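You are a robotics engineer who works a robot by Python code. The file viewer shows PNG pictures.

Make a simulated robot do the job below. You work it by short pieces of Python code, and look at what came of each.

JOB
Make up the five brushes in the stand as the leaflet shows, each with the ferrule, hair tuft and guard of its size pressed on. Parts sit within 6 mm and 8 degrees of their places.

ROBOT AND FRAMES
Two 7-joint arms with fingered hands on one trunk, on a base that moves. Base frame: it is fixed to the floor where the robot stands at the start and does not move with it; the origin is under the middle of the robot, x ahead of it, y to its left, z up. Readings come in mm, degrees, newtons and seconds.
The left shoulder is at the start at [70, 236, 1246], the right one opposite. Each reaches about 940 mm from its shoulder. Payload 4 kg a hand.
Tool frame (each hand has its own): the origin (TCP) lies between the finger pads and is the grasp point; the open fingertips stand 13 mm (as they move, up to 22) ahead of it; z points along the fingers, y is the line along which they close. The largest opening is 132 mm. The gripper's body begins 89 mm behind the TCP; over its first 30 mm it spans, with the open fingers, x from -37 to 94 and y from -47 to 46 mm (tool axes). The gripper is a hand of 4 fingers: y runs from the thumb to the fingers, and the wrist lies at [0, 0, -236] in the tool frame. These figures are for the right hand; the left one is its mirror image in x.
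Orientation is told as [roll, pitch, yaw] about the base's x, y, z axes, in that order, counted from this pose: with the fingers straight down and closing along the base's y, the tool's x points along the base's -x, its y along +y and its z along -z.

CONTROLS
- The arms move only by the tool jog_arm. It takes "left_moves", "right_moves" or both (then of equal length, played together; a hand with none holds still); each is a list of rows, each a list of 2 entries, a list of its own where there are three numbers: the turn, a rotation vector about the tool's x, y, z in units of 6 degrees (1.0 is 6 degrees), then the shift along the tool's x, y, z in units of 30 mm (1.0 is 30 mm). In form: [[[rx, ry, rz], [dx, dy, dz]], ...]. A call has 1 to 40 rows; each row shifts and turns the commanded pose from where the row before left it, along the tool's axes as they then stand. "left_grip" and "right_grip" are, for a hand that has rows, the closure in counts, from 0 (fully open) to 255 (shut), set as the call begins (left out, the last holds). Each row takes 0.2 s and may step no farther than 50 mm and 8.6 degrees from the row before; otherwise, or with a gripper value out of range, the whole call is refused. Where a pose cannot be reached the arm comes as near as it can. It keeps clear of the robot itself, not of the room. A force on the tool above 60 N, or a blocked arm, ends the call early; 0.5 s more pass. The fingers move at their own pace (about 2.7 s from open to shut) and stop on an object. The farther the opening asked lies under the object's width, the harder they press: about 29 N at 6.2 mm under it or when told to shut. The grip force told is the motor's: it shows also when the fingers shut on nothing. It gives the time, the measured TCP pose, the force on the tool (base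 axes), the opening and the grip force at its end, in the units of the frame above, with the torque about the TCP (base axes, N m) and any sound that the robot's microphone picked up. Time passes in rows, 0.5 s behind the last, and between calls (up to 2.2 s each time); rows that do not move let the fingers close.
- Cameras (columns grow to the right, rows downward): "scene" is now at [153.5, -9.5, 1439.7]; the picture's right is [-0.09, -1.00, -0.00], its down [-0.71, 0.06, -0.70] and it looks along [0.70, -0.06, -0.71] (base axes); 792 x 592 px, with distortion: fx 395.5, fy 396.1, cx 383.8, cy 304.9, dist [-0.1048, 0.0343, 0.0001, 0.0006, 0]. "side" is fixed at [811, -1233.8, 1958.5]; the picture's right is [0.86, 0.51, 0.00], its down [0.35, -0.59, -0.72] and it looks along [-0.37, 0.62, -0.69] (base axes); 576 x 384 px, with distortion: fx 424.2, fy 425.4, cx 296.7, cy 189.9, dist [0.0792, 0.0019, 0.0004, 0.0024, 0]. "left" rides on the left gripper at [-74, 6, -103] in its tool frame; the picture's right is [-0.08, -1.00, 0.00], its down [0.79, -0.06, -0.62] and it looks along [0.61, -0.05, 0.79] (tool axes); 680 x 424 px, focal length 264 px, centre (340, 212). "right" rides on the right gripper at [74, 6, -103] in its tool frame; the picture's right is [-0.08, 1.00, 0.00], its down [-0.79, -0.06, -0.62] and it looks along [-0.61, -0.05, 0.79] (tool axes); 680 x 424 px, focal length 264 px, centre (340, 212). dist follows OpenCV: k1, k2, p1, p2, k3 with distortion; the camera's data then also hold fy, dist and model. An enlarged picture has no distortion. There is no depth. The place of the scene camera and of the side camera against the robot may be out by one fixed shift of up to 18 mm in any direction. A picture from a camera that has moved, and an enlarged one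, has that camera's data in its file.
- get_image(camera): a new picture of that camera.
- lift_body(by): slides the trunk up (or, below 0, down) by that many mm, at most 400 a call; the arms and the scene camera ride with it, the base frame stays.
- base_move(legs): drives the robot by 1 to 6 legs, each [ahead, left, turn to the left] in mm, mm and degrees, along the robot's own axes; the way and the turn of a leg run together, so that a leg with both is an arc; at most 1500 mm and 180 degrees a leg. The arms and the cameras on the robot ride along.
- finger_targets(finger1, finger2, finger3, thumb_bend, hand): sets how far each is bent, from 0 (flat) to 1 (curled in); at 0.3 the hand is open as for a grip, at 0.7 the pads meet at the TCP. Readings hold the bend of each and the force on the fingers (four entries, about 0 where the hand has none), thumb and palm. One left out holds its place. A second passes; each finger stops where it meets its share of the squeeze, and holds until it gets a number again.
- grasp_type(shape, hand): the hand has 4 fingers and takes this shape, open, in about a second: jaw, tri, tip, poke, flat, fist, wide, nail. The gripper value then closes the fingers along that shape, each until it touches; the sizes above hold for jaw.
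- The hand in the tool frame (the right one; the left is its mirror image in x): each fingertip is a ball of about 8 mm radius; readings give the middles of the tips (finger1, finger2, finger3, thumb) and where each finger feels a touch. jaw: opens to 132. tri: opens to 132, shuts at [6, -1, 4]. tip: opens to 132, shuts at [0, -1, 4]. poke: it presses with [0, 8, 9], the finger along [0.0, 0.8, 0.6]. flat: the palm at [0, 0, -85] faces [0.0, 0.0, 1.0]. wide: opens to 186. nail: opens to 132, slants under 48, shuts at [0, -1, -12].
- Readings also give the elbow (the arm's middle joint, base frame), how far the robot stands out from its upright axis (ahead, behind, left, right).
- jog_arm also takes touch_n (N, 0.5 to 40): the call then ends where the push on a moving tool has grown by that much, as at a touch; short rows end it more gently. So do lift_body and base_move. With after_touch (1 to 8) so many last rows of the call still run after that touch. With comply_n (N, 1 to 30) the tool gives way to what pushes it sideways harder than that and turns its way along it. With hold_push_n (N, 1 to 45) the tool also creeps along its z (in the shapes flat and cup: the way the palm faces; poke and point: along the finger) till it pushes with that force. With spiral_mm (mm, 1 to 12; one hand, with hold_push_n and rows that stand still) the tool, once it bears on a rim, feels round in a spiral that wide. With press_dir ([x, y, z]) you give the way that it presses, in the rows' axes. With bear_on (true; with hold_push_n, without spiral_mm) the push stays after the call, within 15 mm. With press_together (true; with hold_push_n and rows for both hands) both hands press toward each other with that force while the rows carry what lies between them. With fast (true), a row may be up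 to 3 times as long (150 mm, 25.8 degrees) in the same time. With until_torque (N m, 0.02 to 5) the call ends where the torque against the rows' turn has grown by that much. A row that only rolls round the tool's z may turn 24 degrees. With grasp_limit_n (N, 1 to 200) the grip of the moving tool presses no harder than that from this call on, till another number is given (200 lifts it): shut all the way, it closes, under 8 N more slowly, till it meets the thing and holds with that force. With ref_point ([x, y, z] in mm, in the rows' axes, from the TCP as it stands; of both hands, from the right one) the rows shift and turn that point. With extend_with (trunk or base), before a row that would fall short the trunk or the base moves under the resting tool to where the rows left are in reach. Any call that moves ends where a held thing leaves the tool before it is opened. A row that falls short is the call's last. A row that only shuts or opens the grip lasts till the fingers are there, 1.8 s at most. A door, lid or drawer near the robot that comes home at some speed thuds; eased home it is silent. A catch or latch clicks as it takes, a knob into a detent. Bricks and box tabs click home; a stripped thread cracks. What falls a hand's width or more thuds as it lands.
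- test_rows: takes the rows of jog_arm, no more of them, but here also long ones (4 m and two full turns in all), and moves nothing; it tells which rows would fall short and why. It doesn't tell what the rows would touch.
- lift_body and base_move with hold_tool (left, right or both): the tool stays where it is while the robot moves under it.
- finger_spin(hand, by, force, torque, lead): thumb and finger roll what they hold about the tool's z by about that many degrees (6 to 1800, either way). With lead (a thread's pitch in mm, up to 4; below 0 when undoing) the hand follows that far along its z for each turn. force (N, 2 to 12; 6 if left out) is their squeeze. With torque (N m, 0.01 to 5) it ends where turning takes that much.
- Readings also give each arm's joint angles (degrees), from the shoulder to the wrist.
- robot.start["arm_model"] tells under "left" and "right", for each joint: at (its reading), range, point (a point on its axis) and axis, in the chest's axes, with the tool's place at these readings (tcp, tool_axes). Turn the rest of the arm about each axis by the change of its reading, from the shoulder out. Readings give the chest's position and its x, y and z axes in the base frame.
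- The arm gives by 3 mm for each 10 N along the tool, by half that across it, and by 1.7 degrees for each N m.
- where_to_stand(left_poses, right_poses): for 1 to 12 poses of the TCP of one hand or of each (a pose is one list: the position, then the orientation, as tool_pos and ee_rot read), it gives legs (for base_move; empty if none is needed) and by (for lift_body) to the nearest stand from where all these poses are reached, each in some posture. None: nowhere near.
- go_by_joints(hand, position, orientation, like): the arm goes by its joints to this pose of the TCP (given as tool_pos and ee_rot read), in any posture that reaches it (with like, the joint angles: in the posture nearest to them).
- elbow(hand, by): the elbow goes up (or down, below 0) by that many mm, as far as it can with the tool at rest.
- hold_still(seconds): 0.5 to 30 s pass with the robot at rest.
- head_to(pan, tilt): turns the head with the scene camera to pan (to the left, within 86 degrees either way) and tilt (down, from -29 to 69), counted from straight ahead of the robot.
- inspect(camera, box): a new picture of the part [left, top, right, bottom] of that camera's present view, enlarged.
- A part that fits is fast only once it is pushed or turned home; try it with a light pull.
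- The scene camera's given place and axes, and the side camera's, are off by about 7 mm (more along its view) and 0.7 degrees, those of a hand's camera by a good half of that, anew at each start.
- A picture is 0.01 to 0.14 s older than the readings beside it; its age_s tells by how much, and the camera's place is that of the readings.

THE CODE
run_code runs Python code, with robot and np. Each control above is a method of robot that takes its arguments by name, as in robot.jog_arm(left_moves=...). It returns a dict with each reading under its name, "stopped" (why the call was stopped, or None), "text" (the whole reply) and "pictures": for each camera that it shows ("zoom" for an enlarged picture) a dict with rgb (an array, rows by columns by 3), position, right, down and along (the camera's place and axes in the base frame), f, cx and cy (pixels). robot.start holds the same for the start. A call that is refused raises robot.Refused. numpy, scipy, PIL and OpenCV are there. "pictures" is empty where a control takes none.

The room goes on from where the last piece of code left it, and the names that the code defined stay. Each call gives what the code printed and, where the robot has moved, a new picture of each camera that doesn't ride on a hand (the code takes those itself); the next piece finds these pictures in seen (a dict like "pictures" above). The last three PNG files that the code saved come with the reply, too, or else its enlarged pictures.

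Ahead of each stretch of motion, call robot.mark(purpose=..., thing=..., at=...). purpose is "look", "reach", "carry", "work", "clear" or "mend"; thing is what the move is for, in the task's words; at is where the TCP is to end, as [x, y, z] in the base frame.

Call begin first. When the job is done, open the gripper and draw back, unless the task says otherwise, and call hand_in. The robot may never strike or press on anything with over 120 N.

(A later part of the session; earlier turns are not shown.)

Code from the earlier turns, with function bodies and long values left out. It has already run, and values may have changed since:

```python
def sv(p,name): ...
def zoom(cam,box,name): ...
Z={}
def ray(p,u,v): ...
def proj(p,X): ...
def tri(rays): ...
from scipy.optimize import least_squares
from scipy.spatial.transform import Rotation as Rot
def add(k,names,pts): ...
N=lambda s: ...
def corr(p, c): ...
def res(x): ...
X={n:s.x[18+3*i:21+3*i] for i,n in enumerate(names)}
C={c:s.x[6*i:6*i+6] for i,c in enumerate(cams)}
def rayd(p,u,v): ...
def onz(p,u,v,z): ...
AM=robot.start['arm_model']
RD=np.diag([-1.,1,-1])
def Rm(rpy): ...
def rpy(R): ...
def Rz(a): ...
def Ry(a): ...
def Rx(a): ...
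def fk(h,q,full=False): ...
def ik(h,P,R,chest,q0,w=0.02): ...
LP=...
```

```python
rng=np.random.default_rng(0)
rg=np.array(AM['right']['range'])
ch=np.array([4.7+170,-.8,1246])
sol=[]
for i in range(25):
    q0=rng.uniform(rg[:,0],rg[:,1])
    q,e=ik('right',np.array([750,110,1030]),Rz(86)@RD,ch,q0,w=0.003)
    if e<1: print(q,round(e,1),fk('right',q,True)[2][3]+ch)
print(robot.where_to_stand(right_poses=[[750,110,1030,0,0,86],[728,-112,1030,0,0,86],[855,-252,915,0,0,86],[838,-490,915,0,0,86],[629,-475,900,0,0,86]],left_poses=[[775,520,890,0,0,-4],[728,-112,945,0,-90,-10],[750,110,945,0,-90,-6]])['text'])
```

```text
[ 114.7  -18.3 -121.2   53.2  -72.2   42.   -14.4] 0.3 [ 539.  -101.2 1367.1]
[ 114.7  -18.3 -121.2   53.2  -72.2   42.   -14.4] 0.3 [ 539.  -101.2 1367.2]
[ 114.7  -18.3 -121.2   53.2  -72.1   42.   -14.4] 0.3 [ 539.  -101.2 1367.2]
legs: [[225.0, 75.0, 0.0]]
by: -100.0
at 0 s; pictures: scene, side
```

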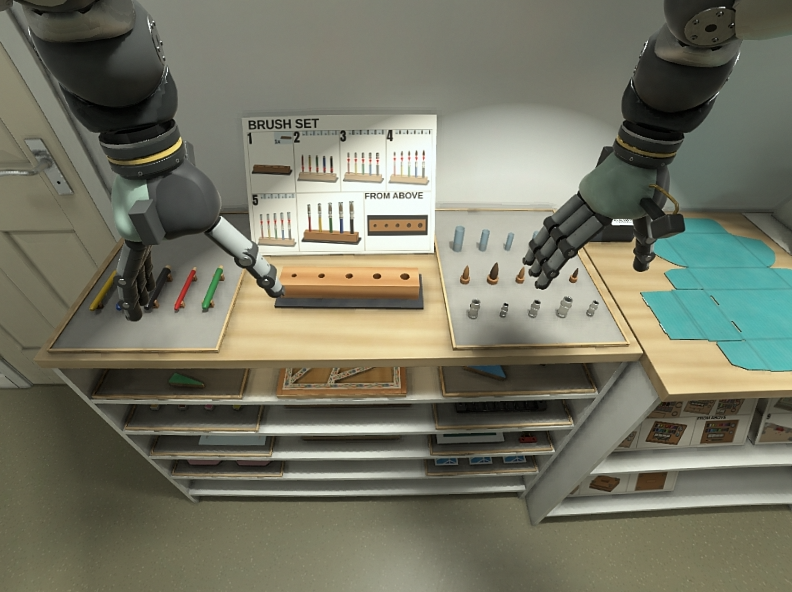

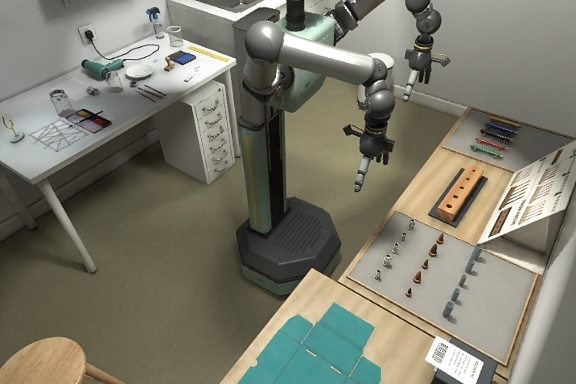

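```python
def rod(a,t):
    K=np.array([[0,-a[2],a[1]],[a[2],0,-a[0]],[-a[1],a[0],0]]);return np.eye(3)+np.sin(t)*K+(1-np.cos(t))*K@K
MM={h:dict(ax=np.array(AM[h]['axis'])/np.linalg.norm(AM[h]['axis'],axis=1)[:,None],pt=np.array(AM[h]['point']),at=np.array(AM[h]['at']),tcp=np.array(AM[h]['tcp']),T=np.array(AM[h]['tool_axes']).T,rg=np.array(AM[h]['range'])) for h in AM}
def fkj(h,q):
    m=MM[h];R=np.eye(3);t=np.zeros(3);P=[];A=[]
    for i in range(7):
        a=m['ax'][i];p=m['pt'][i];P.append(R@p+t);A.append(R@a)
        Ri=rod(a,np.radians(q[i]-m['at'][i]));t=R@(p-Ri@p)+t;R=R@Ri
    p=R@m['tcp']+t;P=np.array(P);A=np.array(A)
    return p,R@m['T'],np.vstack([np.cross(A,p-P).T,300*A.T])*np.pi/180,P
def ik2(h,P,R,base,q0,it=60):
    # base: dx,dy,heading,dz
    B=Rz(base[2]);Pl=B.T@(np.array(P,float)-[base[0],base[1],1246+base[3]])-[5.7,0,0];Rl=B.T@R
    rg=MM[h]['rg'];q=np.array(q0,float)
    for k in range(it):
        p,r,J,pts=fkj(h,q);e=np.concatenate([Pl-p,300*Rot.from_matrix(Rl@r.T).as_rotvec()])
        g=np.maximum(0,rg[:,0]+25-q)-np.maximum(0,q-rg[:,1]+25)
        Ji=J.T@np.linalg.inv(J@J.T+0.02*np.eye(6))
        dq=Ji@e+0.4*(np.eye(7)-Ji@J)@g
        m=np.abs(dq).max()
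        if m>10:dq*=10/m
        q=np.clip(q+dq,rg[:,0],rg[:,1])
        if m<0.02:break
    return q,np.linalg.norm(e),np.minimum(q-rg[:,0],rg[:,1]-q).min()
RP=[[633,-415,900],[646,-237,900],[728,-112,1020],[750,110,1020],[750,110,1120],[728,-112,1120],[855,-252,915],[855,-252,1000],[838,-490,915],[838,-490,1000],[629,-475,900]]
import time;t0=time.time()
for br,q0 in (('now',AM['right']['at']),('other',[125,35,-120,100,-70,30,-60])):
  out=[]
  for dx in (170,215):
    for dy in (0,100,200,300):
      for hd in (-4,15):
        for dz in (-60,40,120):
            q=q0;em=0;mm=99
            for P in RP:
                q,e,m=ik2('right',P,Rz(86)@RD,(dx,dy,hd,dz),q,25);em=max(em,e);mm=min(mm,m)
            out.append((round(mm-em,1),dx,dy,hd,dz,round(em,1)))
  print(br,sorted(out,reverse=True)[:12])
print(time.time()-t0)
```

```text
now [(np.float64(4.3), 215, 100, 15, 120, np.float64(0.1)), (np.float64(-16.0), 215, 200, 15, -60, np.float64(16.0)), (np.float64(-63.6), 215, 100, 15, 40, np.float64(63.6)), (np.float64(-84.3), 215, 100, 15, -60, np.float64(84.3)), (np.float64(-85.6), 170, 100, 15, 40, np.float64(85.6)), (np.float64(-112.0), 170, 100, 15, -60, np.float64(112.0)), (np.float64(-128.5), 215, 200, 15, 40, np.float64(128.5)), (np.float64(-148.9), 215, 300, 15, -60, np.float64(148.9)), (np.float64(-151.9), 170, 300, 15, -60, np.float64(151.9)), (np.float64(-171.8), 215, 0, 15, 40, np.float64(171.8)), (np.float64(-182.0), 215, 0, 15, -60, np.float64(182.0)), (np.float64(-186.7), 170, 100, 15, 120, np.float64(186.7))]
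other [(np.float64(13.3), 170, 0, 15, 120, np.float64(0.0)), (np.float64(11.6), 215, 0, 15, 120, np.float64(0.0)), (np.float64(7.6), 215, 100, 15, 120, np.float64(0.0)), (np.float64(4.0), 170, 0, 15, 40, np.float64(0.0)), (np.float64(3.1), 215, 0, -4, 120, np.float64(0.1)), (np.float64(3.1), 215, 0, -4, 40, np.float64(0.1)), (np.float64(1.1), 215, 0, 15, 40, np.float64(0.1)), (np.float64(0.7), 215, 100, 15, 40, np.float64(0.1)), (np.float64(-3.7), 215, 0, -4, -60, np.float64(3.7)), (np.float64(-27.0), 170, 100, 15, 120, np.float64(27.0)), (np.float64(-50.7), 215, 200, 15, -60, np.float64(50.7)), (np.float64(-65.8), 170, 0, -4, 40, np.float64(65.8))]
15.078308343887329
at 0 s; pictures: none, as the robot has not moved
```

```python
def ik3(h,P,R,base,q0,w=0.01):
    B=Rz(base[2]);Pl=B.T@(np.array(P,float)-[base[0],base[1],1246+base[3]])-[5.7,0,0];Rl=B.T@R
    rg=MM[h]['rg'];q0=np.array(q0,float)
    def f(q):
        p,r,J,_=fkj(h,q)
        return np.concatenate([p-Pl,Rot.from_matrix(r@Rl.T).as_rotvec()*300,w*(q-q0),0.05*np.maximum(0,rg[:,0]+25-q),0.05*np.maximum(0,q-rg[:,1]+25)])
    s=least_squares(f,np.clip(q0,rg[:,0]+.1,rg[:,1]-.1),bounds=(rg[:,0],rg[:,1]));q=s.x
    return q,np.linalg.norm(s.fun[:6]),np.minimum(q-rg[:,0],rg[:,1]-q).min()
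for base in [(200,0,0,50),(210,70,0,50),(210,70,0,120),(210,130,0,100),(210,0,10,100)]:
    print(base);q=[125,35,-120,100,-70,30,-60]
    for P in RP:
        q,e,m=ik3('right',P,Rz(86)@RD,base,q);print('  ',P,q,round(e,1),round(m,1))
```

```text
(200, 0, 0, 50)
   [633, -415, 900] [ 106.1   70.5 -126.2  110.2  -68.6   -2.   -48.4] 0.0 15.4
   [646, -237, 900] [ 103.3   44.9 -124.6  116.9  -63.5   -2.3  -17.5] 0.0 20.5
   [728, -112, 1020] [ 118.2   20.6 -124.   101.6  -62.1   21.4   -7.7] 0.0 21.9
   [750, 110, 1020] [ 113.   -14.5 -122.3   67.7  -61.9   34.8   -1.5] 0.0 8.5
   [750, 110, 1120] [ 125.5  -15.4 -123.7   67.1  -61.9   48.    -1.8] 0.0 7.6
   [728, -112, 1120] [ 132.    19.  -126.3  101.   -62.4   35.    -8.2] 0.0 20.7
   [855, -252, 915] [  99.    22.7 -127.1   63.5  -62.8   22.1  -42.6] 0.0 19.9
   [855, -252, 1000] [ 108.9   23.1 -128.8   67.4  -67.4   27.9  -42.1] 0.0 16.6
   [838, -490, 915] [  95.1   37.4 -128.5   44.3  -66.8   27.6  -74.8] 0.0 17.2
   [838, -490, 1000] [ 105.5   37.9 -131.7   47.7  -74.    30.4  -76.5] 0.0 10.0
   [629, -475, 900] [ 106.4   76.2 -125.5  104.   -70.2   -0.8  -59.6] 0.0 13.8
(210, 70, 0, 50)
   [633, -415, 900] [ 106.8   77.8 -125.7  103.7  -70.7   -1.   -61.4] 0.0 13.3
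   [646, -237, 900] [ 104.1   56.7 -125.3  117.3  -65.7   -3.4  -28.6] 0.0 18.3
   [728, -112, 1020] [ 119.6   31.2 -125.7  106.8  -64.5   18.7  -14.2] 0.0 19.5
   [750, 110, 1020] [ 115.2   -2.3 -121.3   83.1  -60.6   28.9   -0. ] 0.0 20.7
   [750, 110, 1120] [ 127.8   -3.  -122.3   82.6  -60.6   41.9   -0.4] 0.0 20.0
   [728, -112, 1120] [ 134.3   28.7 -129.   106.1  -65.3   32.5  -14.8] 0.0 18.0
   [855, -252, 915] [  99.4   30.4 -127.3   64.7  -63.5   20.9  -49.5] 0.0 19.7
   [855, -252, 1000] [ 109.6   30.7 -129.4   68.3  -68.9   26.2  -49.4] 0.0 15.1
   [838, -490, 915] [  90.4   34.4 -136.2   26.1  -66.1   40.4  -85.6] 0.0 10.8
   [838, -490, 1000] [ 100.5   35.1 -138.6   29.   -75.3   41.   -90.4] 0.0 8.4
   [629, -475, 900] [ 106.7   81.1 -124.9   95.3  -71.6    0.9  -72.4] 0.0 12.4
(210, 70, 0, 120)
   [633, -415, 900] [  93.2   74.2 -123.4   98.3  -59.9   -3.2  -63. ] 0.0 23.6
   [646, -237, 900] [  91.4   54.9 -122.4  110.6  -60.3   -9.6  -33.2] 0.0 23.7
   [728, -112, 1020] [ 109.2   31.5 -124.2  104.2  -63.1   10.3  -15.8] 0.0 20.9
   [750, 110, 1020] [ 105.7   -2.7 -121.1   80.2  -60.9   20.9   -2.1] 0.0 20.3
   [750, 110, 1120] [ 119.1   -2.3 -121.4   83.6  -60.6   32.6    0.2] 0.0 20.7
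   [728, -112, 1120] [ 124.6   30.4 -127.3  107.2  -64.1   23.   -13.7] 0.0 19.7
   [855, -252, 915] [  90.    28.3 -124.7   57.6  -59.9   17.9  -52. ] 0.0 22.3
   [855, -252, 1000] [ 100.7   30.9 -126.3   65.3  -65.4   21.   -50. ] 0.0 18.6
   [838, -490, 915] [  81.8   31.2 -143.9   21.6  -51.3   47.7  -74.4] 0.1 3.1
   [838, -490, 1000] [  91.8   34.7 -135.1   26.1  -68.8   39.5  -87.5] 0.0 11.9
   [629, -475, 900] [  92.7   77.1 -122.8   90.4  -59.9    0.5  -72.9] 0.0 24.1
(210, 130, 0, 100)
   [633, -415, 900] [  97.    77.7 -124.    91.4  -62.9    0.9  -72.6] 0.0 21.1
   [646, -237, 900] [  95.4   63.3 -123.3  109.5  -62.3   -6.7  -42.3] 0.0 21.7
   [728, -112, 1020] [ 112.8   39.7 -125.9  105.6  -65.5   11.5  -23.1] 0.0 18.5
   [750, 110, 1020] [ 109.8    6.4 -122.3   89.3  -60.2   20.2   -3.5] 0.0 23.8
   [750, 110, 1120] [ 123.     6.3 -123.    91.4  -60.3   32.3   -2.1] 0.0 23.7
   [728, -112, 1120] [ 128.6   37.7 -130.1  107.5  -67.6   24.3  -22.1] 0.0 16.4
   [855, -252, 915] [  91.8   32.6 -125.7   54.8  -61.4   20.6  -59. ] 0.0 21.3
   [855, -252, 1000] [ 102.5   34.7 -127.7   61.4  -67.6   23.4  -58.2] 0.0 16.4
   [838, -490, 915] [  80.5   33.5 -147.    14.9  -49.    53.2  -77.7] 16.7 0.0
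   [838, -490, 1000] [  91.4   34.8 -147.    18.9  -62.9   51.7  -88.2] 14.1 0.0
   [629, -475, 900] [  96.1   78.6 -123.9   81.3  -62.7    5.3  -82.4] 0.0 21.3
(210, 0, 10, 100)
   [633, -415, 900] [  96.7   88.3 -123.3  113.   -65.4   -9.8  -53.6] 0.0 18.6
   [646, -237, 900] [  94.1   61.  -123.5  121.3  -63.   -13.1  -19.5] 0.0 21.0
   [728, -112, 1020] [ 113.4   36.2 -125.   111.7  -64.2   10.1   -4. ] 0.0 19.8
   [750, 110, 1020] [ 108.8    0.5 -122.4   82.2  -60.3   23.     6.3] 0.0 23.5
   [750, 110, 1120] [ 121.7    0.5 -122.9   84.4  -60.6   34.8    7.7] 0.0 23.4
   [728, -112, 1120] [ 129.5   34.8 -128.2  113.8  -65.1   23.9   -2.6] 0.0 18.8
   [855, -252, 915] [  95.5   41.2 -124.9   75.6  -60.6   11.6  -39.9] 0.0 22.1
   [855, -252, 1000] [ 106.9   42.8 -127.    81.2  -66.9   16.1  -38.3] 0.0 17.1
   [838, -490, 915] [  92.7   57.9 -124.8   57.9  -62.5   17.9  -72. ] 0.0 21.5
   [838, -490, 1000] [ 106.1   60.3 -127.9   62.9  -72.3   17.8  -73.3] 0.0 11.7
   [629, -475, 900] [  96.    93.7 -121.2  106.4  -66.    -7.2  -64.8] 0.0 18.0
at 0 s; pictures: none, as the robot has not moved
```

```python
from scipy.spatial.transform import Slerp
ST=robot.start
def pose(h,st=None):
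    st=st or ST
    return np.array(st[h+'_tool_pos'],float),Rm(st[h+'_ee_rot'])
def torows(P0,R0,poses):
    rows=[]
    for P,R in poses:
        rows.append([(np.degrees(Rot.from_matrix(R0.T@R).as_rotvec())/6).tolist(),(R0.T@(np.array(P)-P0)/30).tolist()]);P0,R0=np.array(P,float),R
    return rows
def legs(P0,R0,wps,mm=40,deg=8):
    out=[]
    for P,R in wps:
        P=np.array(P,float);rv=Rot.from_matrix(R@R0.T).as_rotvec()
        n=int(max(1,np.ceil(np.linalg.norm(P-P0)/mm),np.ceil(np.degrees(np.linalg.norm(rv))/deg)))
        out+=[(P0+(P-P0)*k/n,Rot.from_rotvec(rv*k/n).as_matrix()@R0) for k in range(1,n+1)];P0,R0=P,R
    return out
RH=lambda yaw:Rz(yaw)@Ry(-90)@RD
P0,R0=pose('left')
for off in [(200,20,50),(150,0,0),(110,0,0),(130,60,-50)]:
  for pk,hole in (([767,402,890],[728,-112,945]),([776,521,890],[745,54,945]),([763,342,890],[750,110,945])):
    off=np.array(off);pk=np.array(pk);hole=np.array(hole)
    w=[(pk+[0,0,110],Rz(-4)@RD),(pk,Rz(-4)@RD),(pk+[0,0,70],Rz(-4)@RD),(hole+[0,0,60],RH(-8)),(hole,RH(-8))]
    r=robot.test_rows(left_moves=torows(P0,R0,[(p-off,R) for p,R in w]))
    print(off,pk,r['text'][:400])
```

```text
[200  20  50] [767 402 890] left hand would fall short: row 4, 5 (row 4: the arm would meet the robot's body; short by 145.0 mm and 26.0 degrees; another posture of the arm reaches the last pose; with extend_with the robot looks for a place from which the rows are in reach)
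left fingertips at the last pose, as now bent (base frame): [[543.0, -59.0, 919.0], [543.0, -59.0, 896.0], [543.0, -59.0, 873.0], [521.0, -207.0, 896.0]]
[200  20  50] [776 521 890] left hand would fall short: row 4, 5 (row 4: joint 3, 7 at its end (1 is at the shoulder); short by 149.0 mm and 29.0 degrees; another posture of the arm reaches the last pose; with extend_with the robot looks for a place from which the rows are in reach)
left fingertips at the last pose, as now bent (base frame): [[560.0, 107.0, 919.0], [560.0, 107.0, 896.0], [560.0, 107.0, 873.0], [538.0, -41.0,
[200  20  50] [763 342 890] left hand would fall short: row 4, 5 (row 4: joint 3, 7 at its end (1 is at the shoulder); short by 75.0 mm and 29.0 degrees; another posture of the arm reaches the last pose; with extend_with the robot looks for a place from which the rows are in reach)
left fingertips at the last pose, as now bent (base frame): [[565.0, 163.0, 919.0], [565.0, 163.0, 896.0], [565.0, 163.0, 873.0], [543.0, 15.0, 8
[150   0   0] [767 402 890] left hand would fall short: row 4, 5 (row 4: joint 5 at its end (1 is at the shoulder); short by 96.0 mm and 16.0 degrees; another posture of the arm reaches the last pose; with extend_with the robot looks for a place from which the rows are in reach)
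left fingertips at the last pose, as now bent (base frame): [[593.0, -39.0, 969.0], [593.0, -39.0, 946.0], [593.0, -39.0, 923.0], [571.0, -187.0, 94
[150   0   0] [776 521 890] left hand would fall short: row 1, 4, 5 (row 1: joint 3, 7 at its end (1 is at the shoulder); short by 6.0 mm and 0.0 degrees; another posture of the arm reaches the last pose; with extend_with the robot looks for a place from which the rows are in reach)
left fingertips at the last pose, as now bent (base frame): [[610.0, 127.0, 969.0], [610.0, 127.0, 946.0], [610.0, 127.0, 923.0], [588.0, -21.0,
[150   0   0] [763 342 890] left hand would fall short: row 4, 5 (row 4: joint 3, 7 at its end (1 is at the shoulder); short by 53.0 mm and 20.0 degrees; another posture of the arm reaches the last pose; with extend_with the robot looks for a place from which the rows are in reach)
left fingertips at the last pose, as now bent (base frame): [[615.0, 183.0, 969.0], [615.0, 183.0, 946.0], [615.0, 183.0, 923.0], [593.0, 35.0, 9
[110   0   0] [767 402 890] every row is in reach
left fingertips at the last pose, as now bent (base frame): [[633.0, -39.0, 969.0], [633.0, -39.0, 946.0], [633.0, -39.0, 923.0], [611.0, -187.0, 946.0]]
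[110   0   0] [776 521 890] left hand would fall short: row 1, 2, 3, 4, 5 (row 1: joint 3, 7 at its end (1 is at the shoulder); short by 39.0 mm and 1.0 degrees; another posture of the arm reaches the last pose; with extend_with the robot looks for a place from which the rows are in reach)
left fingertips at the last pose, as now bent (base frame): [[650.0, 127.0, 969.0], [650.0, 127.0, 946.0], [650.0, 127.0, 923.0], [628.0,
[110   0   0] [763 342 890] left hand would fall short: row 4, 5 (row 4: joint 3, 7 at its end (1 is at the shoulder); short by 42.0 mm and 16.0 degrees; another posture of the arm reaches the last pose; with extend_with the robot looks for a place from which the rows are in reach)
left fingertips at the last pose, as now bent (base frame): [[655.0, 183.0, 969.0], [655.0, 183.0, 946.0], [655.0, 183.0, 923.0], [633.0, 35.0, 9
[130  60 -50] [767 402 890] left hand would fall short: row 4, 5 (row 4: the arm would meet the robot's body; short by 75.0 mm and 13.0 degrees; another posture of the arm reaches the last pose; with extend_with the robot looks for a place from which the rows are in reach)
left fingertips at the last pose, as now bent (base frame): [[613.0, -99.0, 1019.0], [613.0, -99.0, 996.0], [613.0, -99.0, 973.0], [591.0, -247.0, 996.0]]
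[130  60 -50] [776 521 890] every row is in reach
left fingertips at the last pose, as now bent (base frame): [[630.0, 67.0, 1019.0], [630.0, 67.0, 996.0], [630.0, 67.0, 973.0], [608.0, -81.0, 996.0]]
[130  60 -50] [763 342 890] every row is in reach
left fingertips at the last pose, as now bent (base frame): [[635.0, 123.0, 1019.0], [635.0, 123.0, 996.0], [635.0, 123.0, 973.0], [613.0, -25.0, 996.0]]
at 0 s; pictures: scene, side
```

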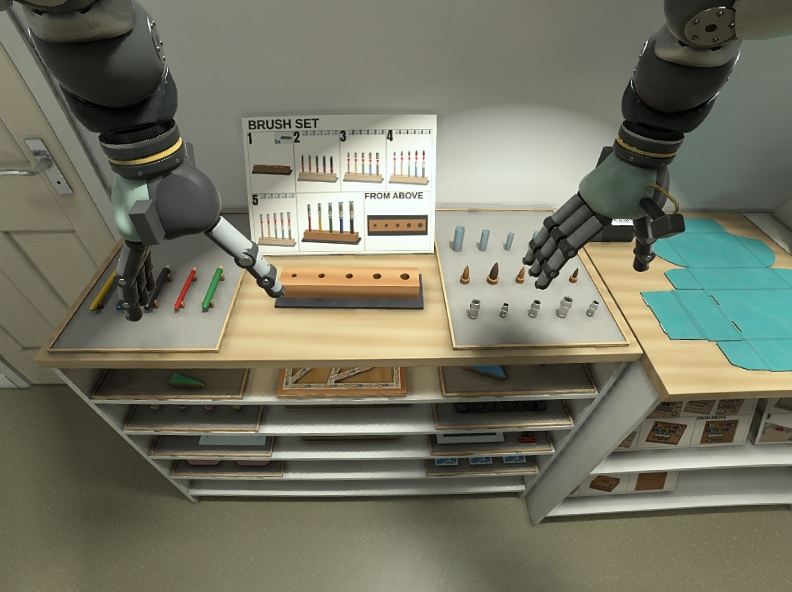

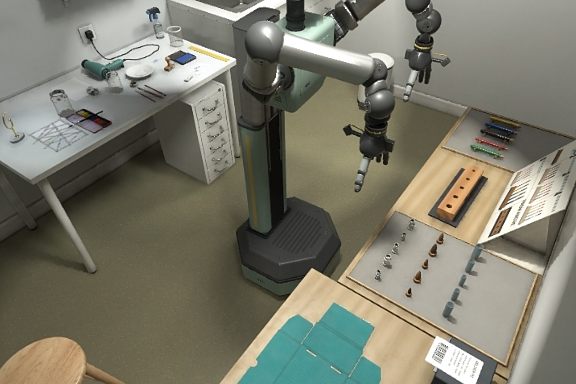

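```python
import re
PK={4:[767,402,890],3:[772,461,890],2:[759,283,888],1:[777,521,888],0:[763,342,888]}
HO={i:np.array([X['H%d'%i][0],X['H%d'%i][1],945]) for i in range(5)}
def seq(idx,yaw):
    w=[]
    for i in idx:
        pk=np.array(PK[i],float);ho=HO[i];d=Rz(yaw)@[1,0,0]
        w+=[(pk+[0,0,90],Rz(-4)@RD),(pk,Rz(-4)@RD),(pk+[0,0,60],Rz(-4)@RD),(ho+[0,0,60],RH(yaw)),(ho,RH(yaw)),(ho-40*d+[0,0,15],RH(yaw))]
    return w
def tst(off,yaw,hd=0):
    out=[]
    for idx in ([4,3,2],[2,1,0]):
        w=seq(idx,yaw);B=Rz(hd)
        r=robot.test_rows(left_moves=torows(P0,R0,[(B.T@(p-off),B.T@R) for p,R in w]))
        t=r['text'].split('\n')[0]
        out.append('ok' if 'every row' in t else re.sub(r'\(1 is at the shoulder\)|left hand would fall short: |; another.*','',t))
        if out[-1]!='ok':break
    return out
t0=time.time()
for dx in (120,160):
  for dy in (60,130,200):
    for dz in (-120,-50):
      for yaw in (-8,-28):
        print((dx,dy,dz),yaw,tst(np.array([dx,dy,dz]),yaw))
print(time.time()-t0)
```

```text
(120, 60, -120) -8 ["row 4, 5, 6, 7, 10, 11, 12, 13, 16, 17, 18 (row 4: the arm would meet the robot's body; short by 57.0 mm and 10.0 degrees"]
(120, 60, -120) -28 ['row 11, 12, 17, 18 (row 11: joint 3, 7 at its end ; short by 21.0 mm and 0.0 degrees']
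(120, 60, -50) -8 ["row 4, 5, 6, 7, 10, 11, 12, 13, 16, 17, 18 (row 4: the arm would meet the robot's body; short by 67.0 mm and 12.0 degrees"]
(120, 60, -50) -28 ["row 5, 10, 11, 12, 13, 16, 17, 18 (row 5: the arm would meet the robot's body; short by 6.0 mm and 0.0 degrees"]
(120, 130, -120) -8 ["row 4, 5, 6, 7, 10, 11, 12, 13, 16, 17, 18 (row 4: the arm would meet the robot's body; short by 93.0 mm and 16.0 degrees"]
(120, 130, -120) -28 ['row 17 (row 17: joint 3 at its end ; short by 4.0 mm and 0.0 degrees']
(120, 130, -50) -8 ["row 4, 5, 6, 7, 10, 11, 12, 13, 16, 17, 18 (row 4: the arm would meet the robot's body; short by 79.0 mm and 13.0 degrees"]
(120, 130, -50) -28 ["row 11, 17, 18 (row 11: the arm would meet the robot's body; short by 5.0 mm and 0.0 degrees"]
(120, 200, -120) -8 ["row 4, 5, 6, 7, 10, 11, 12, 13, 16, 17, 18 (row 4: the arm would meet the robot's body; short by 136.0 mm and 24.0 degrees"]
(120, 200, -120) -28 ['ok', 'row 17, 18 (row 17: joint 3, 7 at its end ; short by 33.0 mm and 0.0 degrees']
(120, 200, -50) -8 ["row 4, 5, 6, 7, 8, 9, 10, 13, 14, 15, 16 (row 4: the arm would meet the robot's body; short by 132.0 mm and 22.0 degrees"]
(120, 200, -50) -28 ['ok', 'row 11, 12, 16, 17, 18 (row 11: joint 3, 7 at its end ; short by 40.0 mm and 0.0 degrees']
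(160, 60, -120) -8 ["row 4, 5, 6, 7, 10, 11, 12, 13, 16, 17, 18 (row 4: the arm would meet the robot's body; short by 90.0 mm and 15.0 degrees"]
(160, 60, -120) -28 ['row 16, 17, 18 (row 16: joint 3, 7 at its end ; short by 15.0 mm and 5.0 degrees']
(160, 60, -50) -8 ["row 4, 5, 6, 7, 10, 11, 12, 13, 16, 17, 18 (row 4: the arm would meet the robot's body; short by 105.0 mm and 18.0 degrees"]
(160, 60, -50) -28 ['row 10, 11, 12, 13, 16, 17, 18 (row 10: joint 3, 7 at its end ; short by 58.0 mm and 10.0 degrees']
(160, 130, -120) -8 ["row 4, 5, 6, 7, 10, 11, 12, 13, 16, 17, 18 (row 4: the arm would meet the robot's body; short by 117.0 mm and 20.0 degrees; the last pose is in reach with the trunk moved by -50.0 mm; with extend_with the robot looks for a place from which the rows are in reach)"]
(160, 130, -120) -28 ['ok', 'row 10, 11, 12, 13, 16, 17, 18 (row 10: joint 3, 7 at its end ; short by 19.0 mm and 4.0 degrees']
(160, 130, -50) -8 ["row 4, 5, 6, 7, 10, 11, 12, 13, 16, 17, 18 (row 4: the arm would meet the robot's body; short by 118.0 mm and 20.0 degrees"]
(160, 130, -50) -28 ['ok', 'row 7, 10, 11, 12, 13, 16, 17, 18 (row 7: joint 3 at its end ; short by 422.0 mm and 77.0 degrees']
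(160, 200, -120) -8 ["row 4, 5, 6, 7, 10, 11, 12, 13, 16, 17, 18 (row 4: the arm would meet the robot's body; short by 150.0 mm and 27.0 degrees"]
(160, 200, -120) -28 ["row 4, 7, 8, 9, 10, 13, 14, 15, 16 (row 4: the arm would meet the robot's body; short by 18.0 mm and 3.0 degrees"]
(160, 200, -50) -8 ["row 4, 5, 6, 7, 10, 11, 12, 13, 16, 17, 18 (row 4: the arm would meet the robot's body; short by 154.0 mm and 27.0 degrees"]
(160, 200, -50) -28 ['row 7, 8, 9, 10, 13, 14, 15, 16 (row 7: joint 5, 7 at its end ; short by 333.0 mm and 55.0 degrees']
42.595171213150024
at 0 s; pictures: scene, side
```

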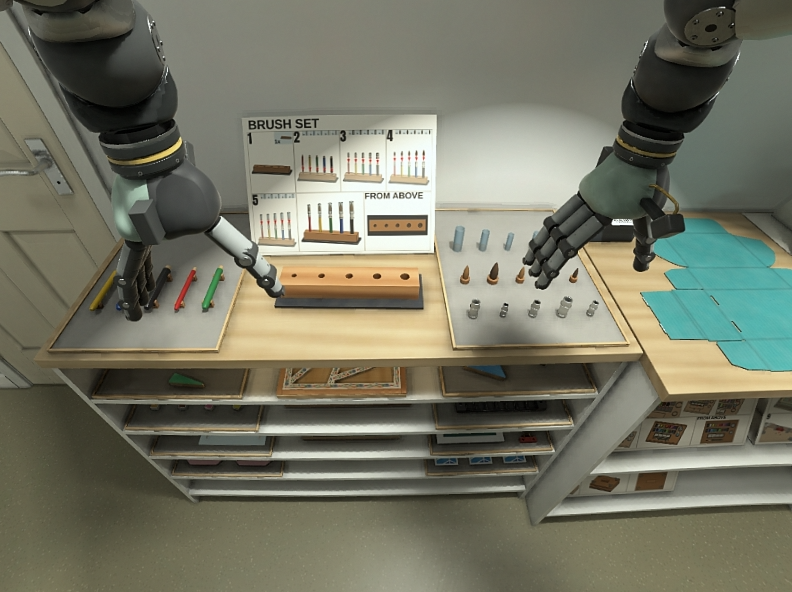

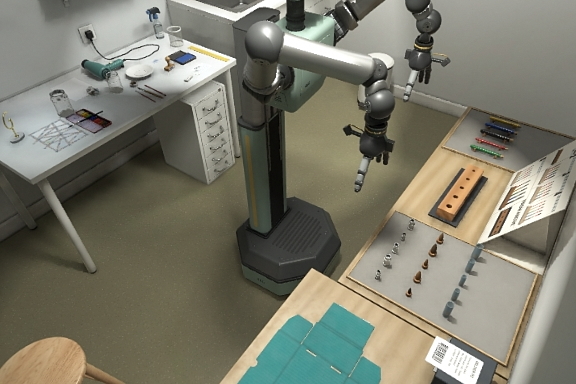

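```python
t0=time.time()
for (dx,dy,hd) in [(160,60,0),(130,120,0),(190,40,0),(90,100,-20),(60,160,-20),(60,200,-35)]:
    for dz in (-120,-40):
      for yaw in (-30,-45):
        print((dx,dy,dz,hd),yaw,[s[:110] for s in tst(np.array([dx,dy,dz]),yaw,hd)])
print(time.time()-t0)
```

```text
(160, 60, -120, 0) -30 ['row 16, 17, 18 (row 16: joint 3, 7 at its end ; short by 18.0 mm and 6.0 degrees']
(160, 60, -120, 0) -45 ['row 5, 6, 7, 10, 11, 12, 13, 16, 17, 18 (row 5: joint 3, 7 at its end ; short by 41.0 mm and 0.0 degrees']
(160, 60, -40, 0) -30 ['row 10, 11, 12, 13, 16, 17, 18 (row 10: joint 3, 7 at its end ; short by 65.0 mm and 12.0 degrees']
(160, 60, -40, 0) -45 ['row 4, 5, 6, 7, 10, 11, 12, 13, 16, 17, 18 (row 4: joint 3, 7 at its end ; short by 43.0 mm and 9.0 degrees']
(130, 120, -120, 0) -30 ['row 17, 18 (row 17: joint 3, 7 at its end ; short by 20.0 mm and 0.0 degrees']
(130, 120, -120, 0) -45 ['row 12, 17, 18 (row 12: joint 3, 7 at its end ; short by 45.0 mm and 0.0 degrees']
(130, 120, -40, 0) -30 ["row 11, 16, 17, 18 (row 11: the arm would meet the robot's body; short by 42.0 mm and 0.0 degrees"]
(130, 120, -40, 0) -45 ['row 5, 6, 10, 11, 12, 13, 16, 17, 18 (row 5: joint 3, 7 at its end ; short by 11.0 mm and 0.0 degrees']
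(190, 40, -120, 0) -30 ['row 16, 17, 18 (row 16: joint 3, 7 at its end ; short by 31.0 mm and 10.0 degrees']
(190, 40, -120, 0) -45 ['row 4, 5, 6, 7, 10, 11, 12, 13, 16, 17, 18 (row 4: joint 3, 7 at its end ; short by 21.0 mm and 4.0 degrees']
(190, 40, -40, 0) -30 ['row 7, 10, 11, 12, 13, 16, 17, 18 (row 7: joint 3 at its end ; short by 429.0 mm and 72.0 degrees']
(190, 40, -40, 0) -45 ['row 4, 5, 6, 7, 10, 11, 12, 13, 16, 17, 18 (row 4: joint 3, 7 at its end ; short by 84.0 mm and 16.0 degrees']
(90, 100, -120, -20) -30 ['row 7, 9, 10, 11, 12, 13, 16, 17, 18 (row 7: joint 3, 5 at its end ; short by 27.0 mm and 4.0 degrees']
(90, 100, -120, -20) -45 ['row 4, 5, 6, 7, 9, 10, 11, 12, 13, 16, 17, 18 (row 4: joint 3, 7 at its end ; short by 11.0 mm and 3.0 degrees']
(90, 100, -40, -20) -30 ['row 7, 10, 11, 12, 13, 16, 17, 18 (row 7: joint 3 at its end ; short by 469.0 mm and 78.0 degrees']
(90, 100, -40, -20) -45 ['row 4, 5, 6, 7, 10, 11, 12, 13, 16, 17, 18 (row 4: joint 3, 7 at its end ; short by 62.0 mm and 13.0 degrees']
(60, 160, -120, -20) -30 ['row 12, 17, 18 (row 12: joint 3, 7 at its end ; short by 42.0 mm and 0.0 degrees']
(60, 160, -120, -20) -45 ['row 6, 11, 12, 16, 17, 18 (row 6: joint 3, 7 at its end ; short by 18.0 mm and 0.0 degrees']
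(60, 160, -40, -20) -30 ['row 5, 10, 11, 12, 13, 16, 17, 18 (row 5: joint 3 at its end ; short by 14.0 mm and 0.0 degrees']
(60, 160, -40, -20) -45 ['row 5, 6, 7, 10, 11, 12, 13, 16, 17, 18 (row 5: joint 3, 7 at its end ; short by 31.0 mm and 0.0 degrees']
(60, 200, -120, -35) -30 ['row 1, 2, 3, 4, 7, 8, 9, 10, 16, 17, 18 (row 1: joint 3, 5 at its end ; short by 149.0 mm and 11.0 degrees']
(60, 200, -120, -35) -45 ['row 1, 2, 3, 4, 5, 6, 7, 8, 9, 10, 11, 12, 13, 16, 17, 18 (row 1: joint 3, 5 at its end ; short by 149.0 mm an']
(60, 200, -40, -35) -30 ['row 1, 7, 8, 9, 10, 11, 12, 13, 16, 17, 18 (row 1: joint 3, 5 at its end ; short by 97.0 mm and 6.0 degrees']
(60, 200, -40, -35) -45 ['row 1, 4, 5, 6, 7, 8, 9, 10, 11, 12, 13, 16, 17, 18 (row 1: joint 3, 5 at its end ; short by 97.0 mm and 6.0 d']
27.72545623779297
at 0 s; pictures: scene, side
```

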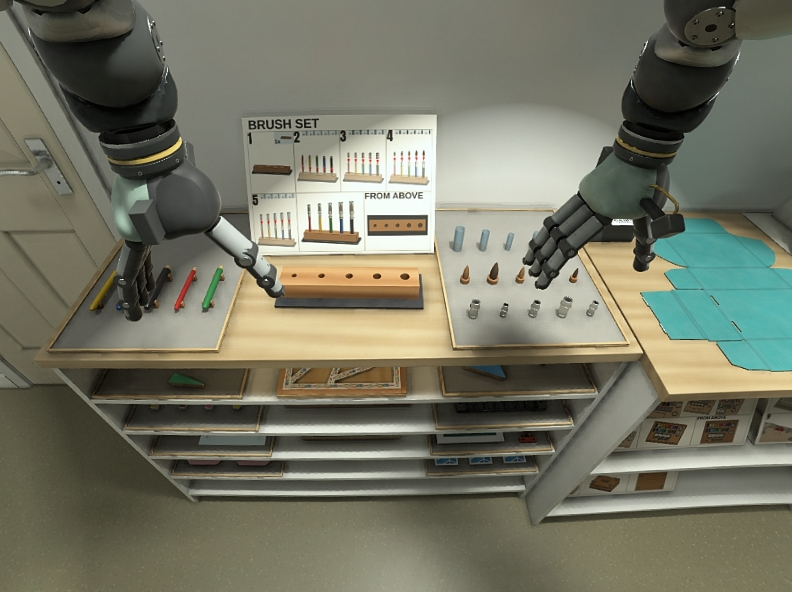

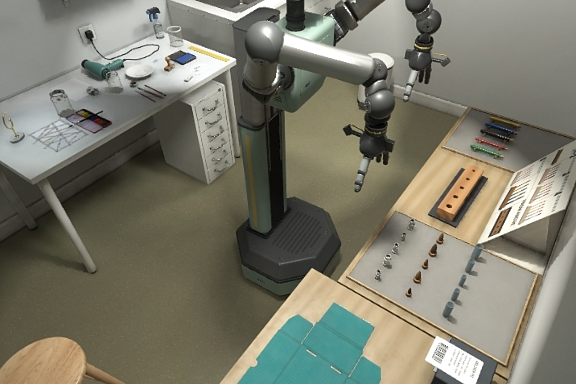

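```python
def local(P,R,base):
    B=Rz(base[2]);return B.T@(np.array(P,float)-[base[0],base[1],1246+base[3]])-[5.7,0,0],B.T@R
def trace(h,P,R,base,q0,n=60,step=8):
    Pl,Rl=local(P,R,base);rg=MM[h]['rg'];q0,e,m=ik3(h,P,R,base,q0);out=[q0]
    for sg in (1,-1):
        q=q0.copy();prev=None;o=[]
        for k in range(n):
            p,r,J,_=fkj(h,q);v=np.linalg.svd(J)[2][-1]
            if prev is None: v=v*sg*np.sign(v[0])
            elif v@prev<0:v=-v
            prev=v;q=q+step*v
            for _ in range(3):
                p,r,J,_2=fkj(h,q);q=q+np.linalg.pinv(J)@np.concatenate([Pl-p,300*Rot.from_matrix(Rl@r.T).as_rotvec()])
            if np.minimum(q-rg[:,0],rg[:,1]-q).min()<-8:break
            o.append(q.copy())
        out=out+o if sg==1 else o[::-1]+out
    return out,e
base=(150,120,0,-100)
for nm,P,R,q0 in [('pick',PK[4],Rz(-4)@RD,AM['left']['at']),('pickY',PK[1],Rz(-4)@RD,AM['left']['at']),('H4',HO[4],RH(-28),[60,20,-100,100,0,-80,-130]),('H0',HO[0],RH(-28),[60,20,-100,100,0,-80,-130])]:
    o,e=trace('left',P,R,base,q0);print(nm,round(e,1))
    for q in o[::3]:print('  ',q,fkj('left',q)[3][3]+[base[0],base[1],1246+base[3]])
```

```text
pick 0.0
   [ 100.4   36.   -98.5   73.3  -90.4    8.8 -147.3] [ 511.   535.  1197.1]
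   [ 109.3   34.3 -114.9   76.8  -80.4   18.6 -143.5] [ 506.   528.4 1234.8]
   [ 117.4   30.8 -130.5   80.2  -68.8   27.3 -137.9] [ 500.7  513.6 1271.9]
   [ 124.1   25.8 -144.7   83.4  -55.2   34.3 -130.6] [ 495.4  491.  1305.6]
pickY 0.0
   [ 101.5   41.8 -102.7   60.6  -90.     9.9 -166.1] [ 491.   564.6 1196.1]
   [ 109.4   40.2 -119.6   64.7  -81.3   20.5 -161.8] [ 487.8  559.3 1226.6]
   [ 116.6   37.1 -135.6   68.9  -70.7   29.8 -155.6] [ 485.3  547.8 1257.4]
   [ 122.6   32.7 -150.2   72.9  -57.8   37.4 -147.6] [ 483.7  530.3 1286.4]
H4 0.0
   [  95.5  -11.5 -136.2   96.3   43.4  -77.7 -175.8] [ 552.7  265.7 1156.9]
   [  99.8  -12.8 -136.2   97.9   27.7  -79.5 -158.4] [ 548.8  257.9 1182.3]
   [ 102.8  -14.  -134.7   98.8   11.   -80.2 -141.7] [ 544.   250.1 1199.6]
   [ 104.9  -15.7 -132.9   98.9   -6.2  -80.3 -125.2] [ 538.4  239.6 1211.2]
   [ 106.4  -18.3 -131.5   98.2  -23.1  -79.8 -108.5] [ 530.9  224.6 1218.6]
   [ 107.9  -22.1 -131.3   96.8  -39.2  -78.4  -91.4] [ 519.9  203.5 1224. ]
   [ 110.2  -27.7 -133.2   94.9  -53.3  -75.4  -73.4] [ 501.9  174.4 1229.7]
H0 3.5
   [ 108.    -8.3 -146.4  114.9  -91.   -97.7  -28.5] [ 548.4  288.6 1227.9]
   [ 114.3  -14.6 -152.8  117.3  -71.4  -93.4  -37.5] [ 530.2  254.5 1258.8]
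at 0 s; pictures: none, as the robot has not moved
```

```python
def seq(idx,yaws):
    w=[]
    for i in idx:
        yaw=yaws[i];pk=np.array(PK[i],float);ho=HO[i]-[0,0,5];d=Rz(yaw)@[1,0,0]
        w+=[(pk+[0,0,90],Rz(-4)@RD),(pk-[0,0,8],Rz(-4)@RD),(pk+[0,0,60],Rz(-4)@RD),(ho+[0,0,65],RH(yaw)),(ho,RH(yaw)),(ho-40*d+[0,0,15],RH(yaw))]
    return w
t0=time.time()
for off in [(100,150,-120),(80,200,-120),(100,200,-170),(70,150,-170),(120,150,-170),(90,100,-170)]:
    for yaws in ([-6,-12,-18,-24,-30],[-15,-20,-26,-32,-38]):
        print(off,yaws,[s[:110] for s in tst(np.array(off),yaws,0)])
print(time.time()-t0)
```

```text
(100, 150, -120) [-6, -12, -18, -24, -30] ['ok', "row 16, 17, 18 (row 16: the arm would meet the robot's body; short by 5.0 mm and 2.0 degrees"]
(100, 150, -120) [-15, -20, -26, -32, -38] ['ok', 'ok']
(80, 200, -120) [-6, -12, -18, -24, -30] ["row 4, 5 (row 4: the arm would meet the robot's body; short by 14.0 mm and 3.0 degrees"]
(80, 200, -120) [-15, -20, -26, -32, -38] ['ok', 'row 7 (row 7: joint 3, 5 at its end ; short by 4.0 mm and 1.0 degrees']
(100, 200, -170) [-6, -12, -18, -24, -30] ['row 5 (row 5: the arm would meet the other arm; short by 40.0 mm and 0.0 degrees']
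(100, 200, -170) [-15, -20, -26, -32, -38] ['ok', 'row 7 (row 7: joint 3, 5 at its end ; short by 6.0 mm and 1.0 degrees']
(70, 150, -170) [-6, -12, -18, -24, -30] ['row 1, 3, 7, 8, 9, 13, 15 (row 1: joint 3, 5 at its end ; short by 23.0 mm and 0.0 degrees']
(70, 150, -170) [-15, -20, -26, -32, -38] ['row 1, 3, 7, 8, 9, 13 (row 1: joint 3, 5 at its end ; short by 23.0 mm and 0.0 degrees']
(120, 150, -170) [-6, -12, -18, -24, -30] ['ok', 'row 7, 8, 9, 10, 13, 14, 15, 16 (row 7: joint 5, 7 at its end ; short by 392.0 mm and 69.0 degrees']
(120, 150, -170) [-15, -20, -26, -32, -38] ['ok', 'row 7 (row 7: joint 3, 5 at its end ; short by 4.0 mm and 1.0 degrees']
(90, 100, -170) [-6, -12, -18, -24, -30] ['row 1, 7, 9 (row 1: joint 3, 5 at its end ; short by 8.0 mm and 0.0 degrees']
(90, 100, -170) [-15, -20, -26, -32, -38] ['row 1, 7, 9 (row 1: joint 3, 5 at its end ; short by 8.0 mm and 0.0 degrees']
16.98522973060608
at 0 s; pictures: scene, side
```

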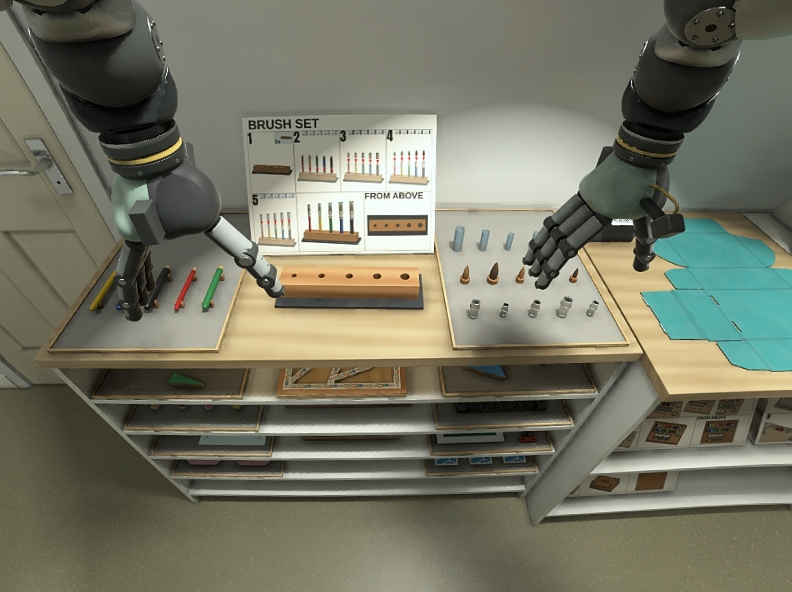

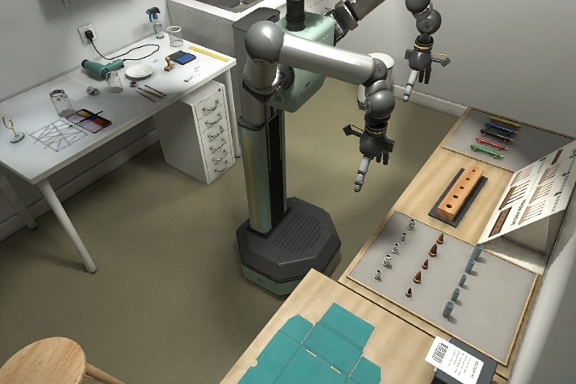

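```python
print(tst(np.array([108,160,-120]),[-15,-20,-26,-32,-38],0))
base=(108,160,0,0)
for P in ([620,-370,1110],[600,-380,1100]):
    q,e,m=ik3('right',P,Rz(80)@RD,base,[125,70,-130,100,-70,10,-60]);print(q,e,m)
q0=np.array(AM['right']['at'])
for s_ in np.linspace(0,1,11):
    p,r,J,pts=fkj('right',q0+(q-q0)*s_);print(p+[113.7,160,1246],r[:,2]*10,pts[3]+[113.7,160,1246])
```

```text
['ok', 'ok']
[ 143.4   54.5 -147.    79.8  -84.    28.6  -67.5] 18.54432685500034 1.4210854715202004e-14
[ 144.4   58.3 -147.    82.6  -84.    25.6  -67.3] 26.99636487363089 1.4210854715202004e-14
[ 606.8 -157.6 1117.2] [  0.1  -0.  -10. ] [ 332.6 -268.3 1493.3]
[ 589.5 -281.3 1158.2] [ 1.3  0.2 -9.9] [ 250.4 -315.4 1489.1]
[ 548. -369. 1156.] [ 2.2  0.8 -9.7] [ 182.6 -355.7 1453.5]
[ 513.7 -411.4 1115.4] [ 2.8  1.9 -9.4] [ 141.4 -387.3 1396.9]
[ 503.8 -410.2 1057.8] [ 3.   3.2 -9. ] [ 132.3 -409.2 1334.2]
[ 517.9 -377.4 1006.2] [ 2.8  4.4 -8.6] [ 153.6 -421.  1281. ]
[ 544.6 -332.4  974.2] [ 2.1  5.1 -8.3] [ 196.4 -423.3 1250.1]
[ 572.9 -296.1  964.8] [ 1.2  5.1 -8.5] [ 247.4 -417.1 1248.4]
[ 597.3 -286.5  977.7] [ 0.5  4.1 -9.1] [ 292.2 -403.8 1276.2]
[ 614.9 -312.7 1015.7] [ 0.3  2.4 -9.7] [ 317.7 -384.8 1327.7]
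[ 616.9 -373.  1084.9] [  0.4   0.  -10. ] [ 315.1 -361.5 1392.1]
at 0 s; pictures: scene, side
```

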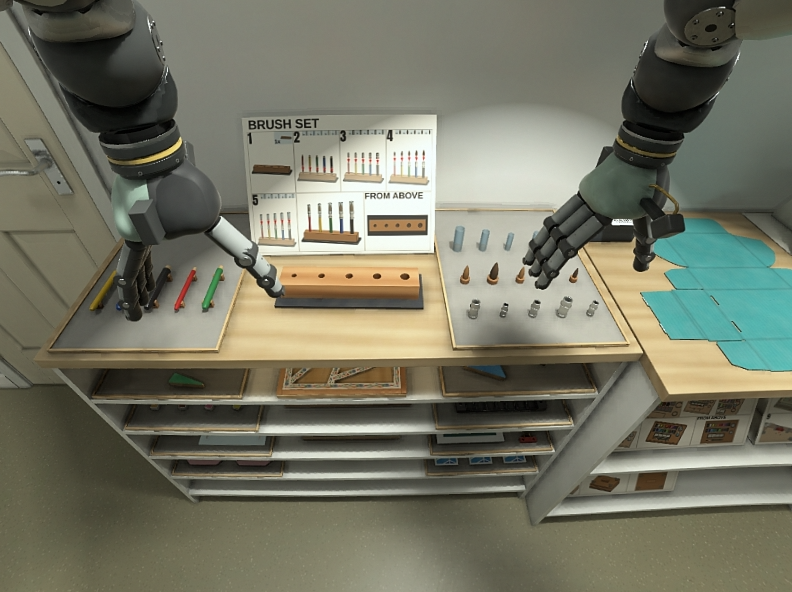

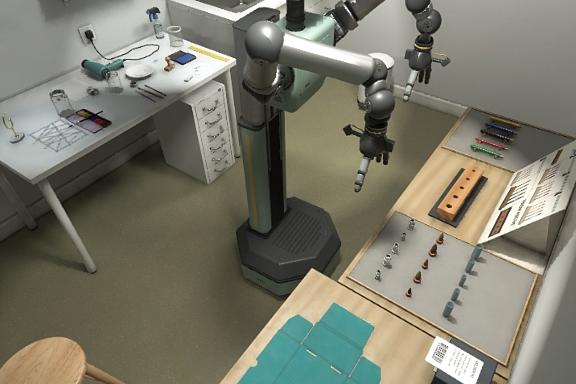

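```python
LOG=[]
def upd(r,show=None):
    global ST
    ST=r;LOG.append({k:v for k,v in r.items() if k not in('pictures',)})
    if r.get('stopped'):print('STOPPED',r['stopped'])
    for h in (show or []):
        print(h,'t',r['t'],'pos',r[h+'_tool_pos'],'rot',r[h+'_ee_rot'],'F',r[h+'_contact_force'],'T',r[h+'_ft_torque'],'gap',r[h+'_finger_gap'],'grip',r[h+'_finger_force'],'\n  tips',r[h+'_fingertips'],'ff',r[h+'_finger forces'],'\n  q',r[h+'_joint angles'])
    return r
robot.mark(purpose='reach',thing='black handle',at=[569,310,1022])
r=upd(robot.base_move(legs=[[108,160,0]]))
r=upd(robot.lift_body(by=-120))
print(r['text'])
```

```text
t: 4.2
left_tool_pos: [572.7, 307.6, 1022.4]
left_ee_rot: [0.0, 0.1, -0.4]
left_contact_force: [0.6, -0.5, -0.1]
left_ft_torque: [0.03, 0.0, 0.0]
left_finger_gap: 131.9
left_finger_force: 0.1
left_shape: jaw
left_bend: [0.3, 0.3, 0.3, 0.3]
left_finger forces: [0.0, 0.0, 0.0, 0.0, 0.0, 0.1]
left_fingertips: [[-22.5, 74.0, 5.0], [0.5, 74.2, 4.8], [22.8, 73.7, 5.4], [0.6, -75.7, 4.3]]
left_joint angles: [135.3, 32.2, -110.5, 112.4, -80.7, 36.6, -103.7]
left_elbow: [409.4, 553.5, 1338.5]
right_tool_pos: [608.0, -161.7, 992.7]
right_ee_rot: [0.1, 0.1, -0.4]
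right_contact_force: [-0.9, 0.3, 0.4]
right_ft_torque: [-0.01, -0.05, 0.01]
right_finger_gap: 131.8
right_finger_force: 0.1
right_shape: jaw
right_bend: [0.3, 0.3, 0.3, 0.3]
right_finger forces: [0.0, 0.0, 0.0, 0.0, 0.1, 0.0]
right_fingertips: [[22.3, 73.1, 5.1], [0.0, 73.7, 4.8], [-22.5, 73.6, 5.0], [1.0, -75.2, 4.6]]
right_joint angles: [-26.8, 143.8, 28.3, 108.1, -61.7, 39.6, 54.9]
right_elbow: [334.3, -267.0, 1375.0]
trunk travel left (down, up): [-605.0, 335.0]
robot x, y, heading: [110.4, 161.9, -0.7]
stands out: [561.0, 288.0, 469.0, 512.0]
chest position: [113.3, 161.1, 1127.6]
chest axes: [[1.0, -0.0066, -0.0029], [0.0066, 1.0, 0.0004], [0.0029, -0.0004, 1.0]]
head pan, tilt: [-5.1, 45.4]
at 4 s; pictures: scene, side
```

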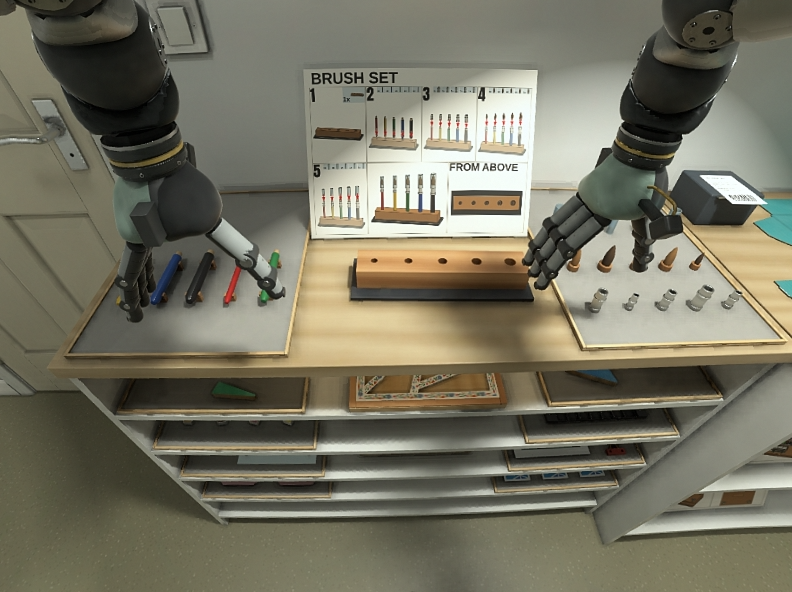

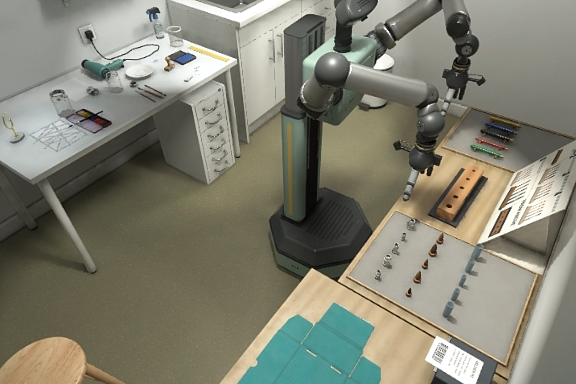

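```python
Z['s2_handles']=zoom('scene',[140,235,300,320],'a.png')
Z['s2_stand']=zoom('scene',[340,220,545,320],'b.png')
Z['r2']=robot.get_image(camera='right')['pictures']['right'];sv(Z['r2'],'c.png')
```

```text
at 4 s; pictures: a.png, b.png, c.png
```

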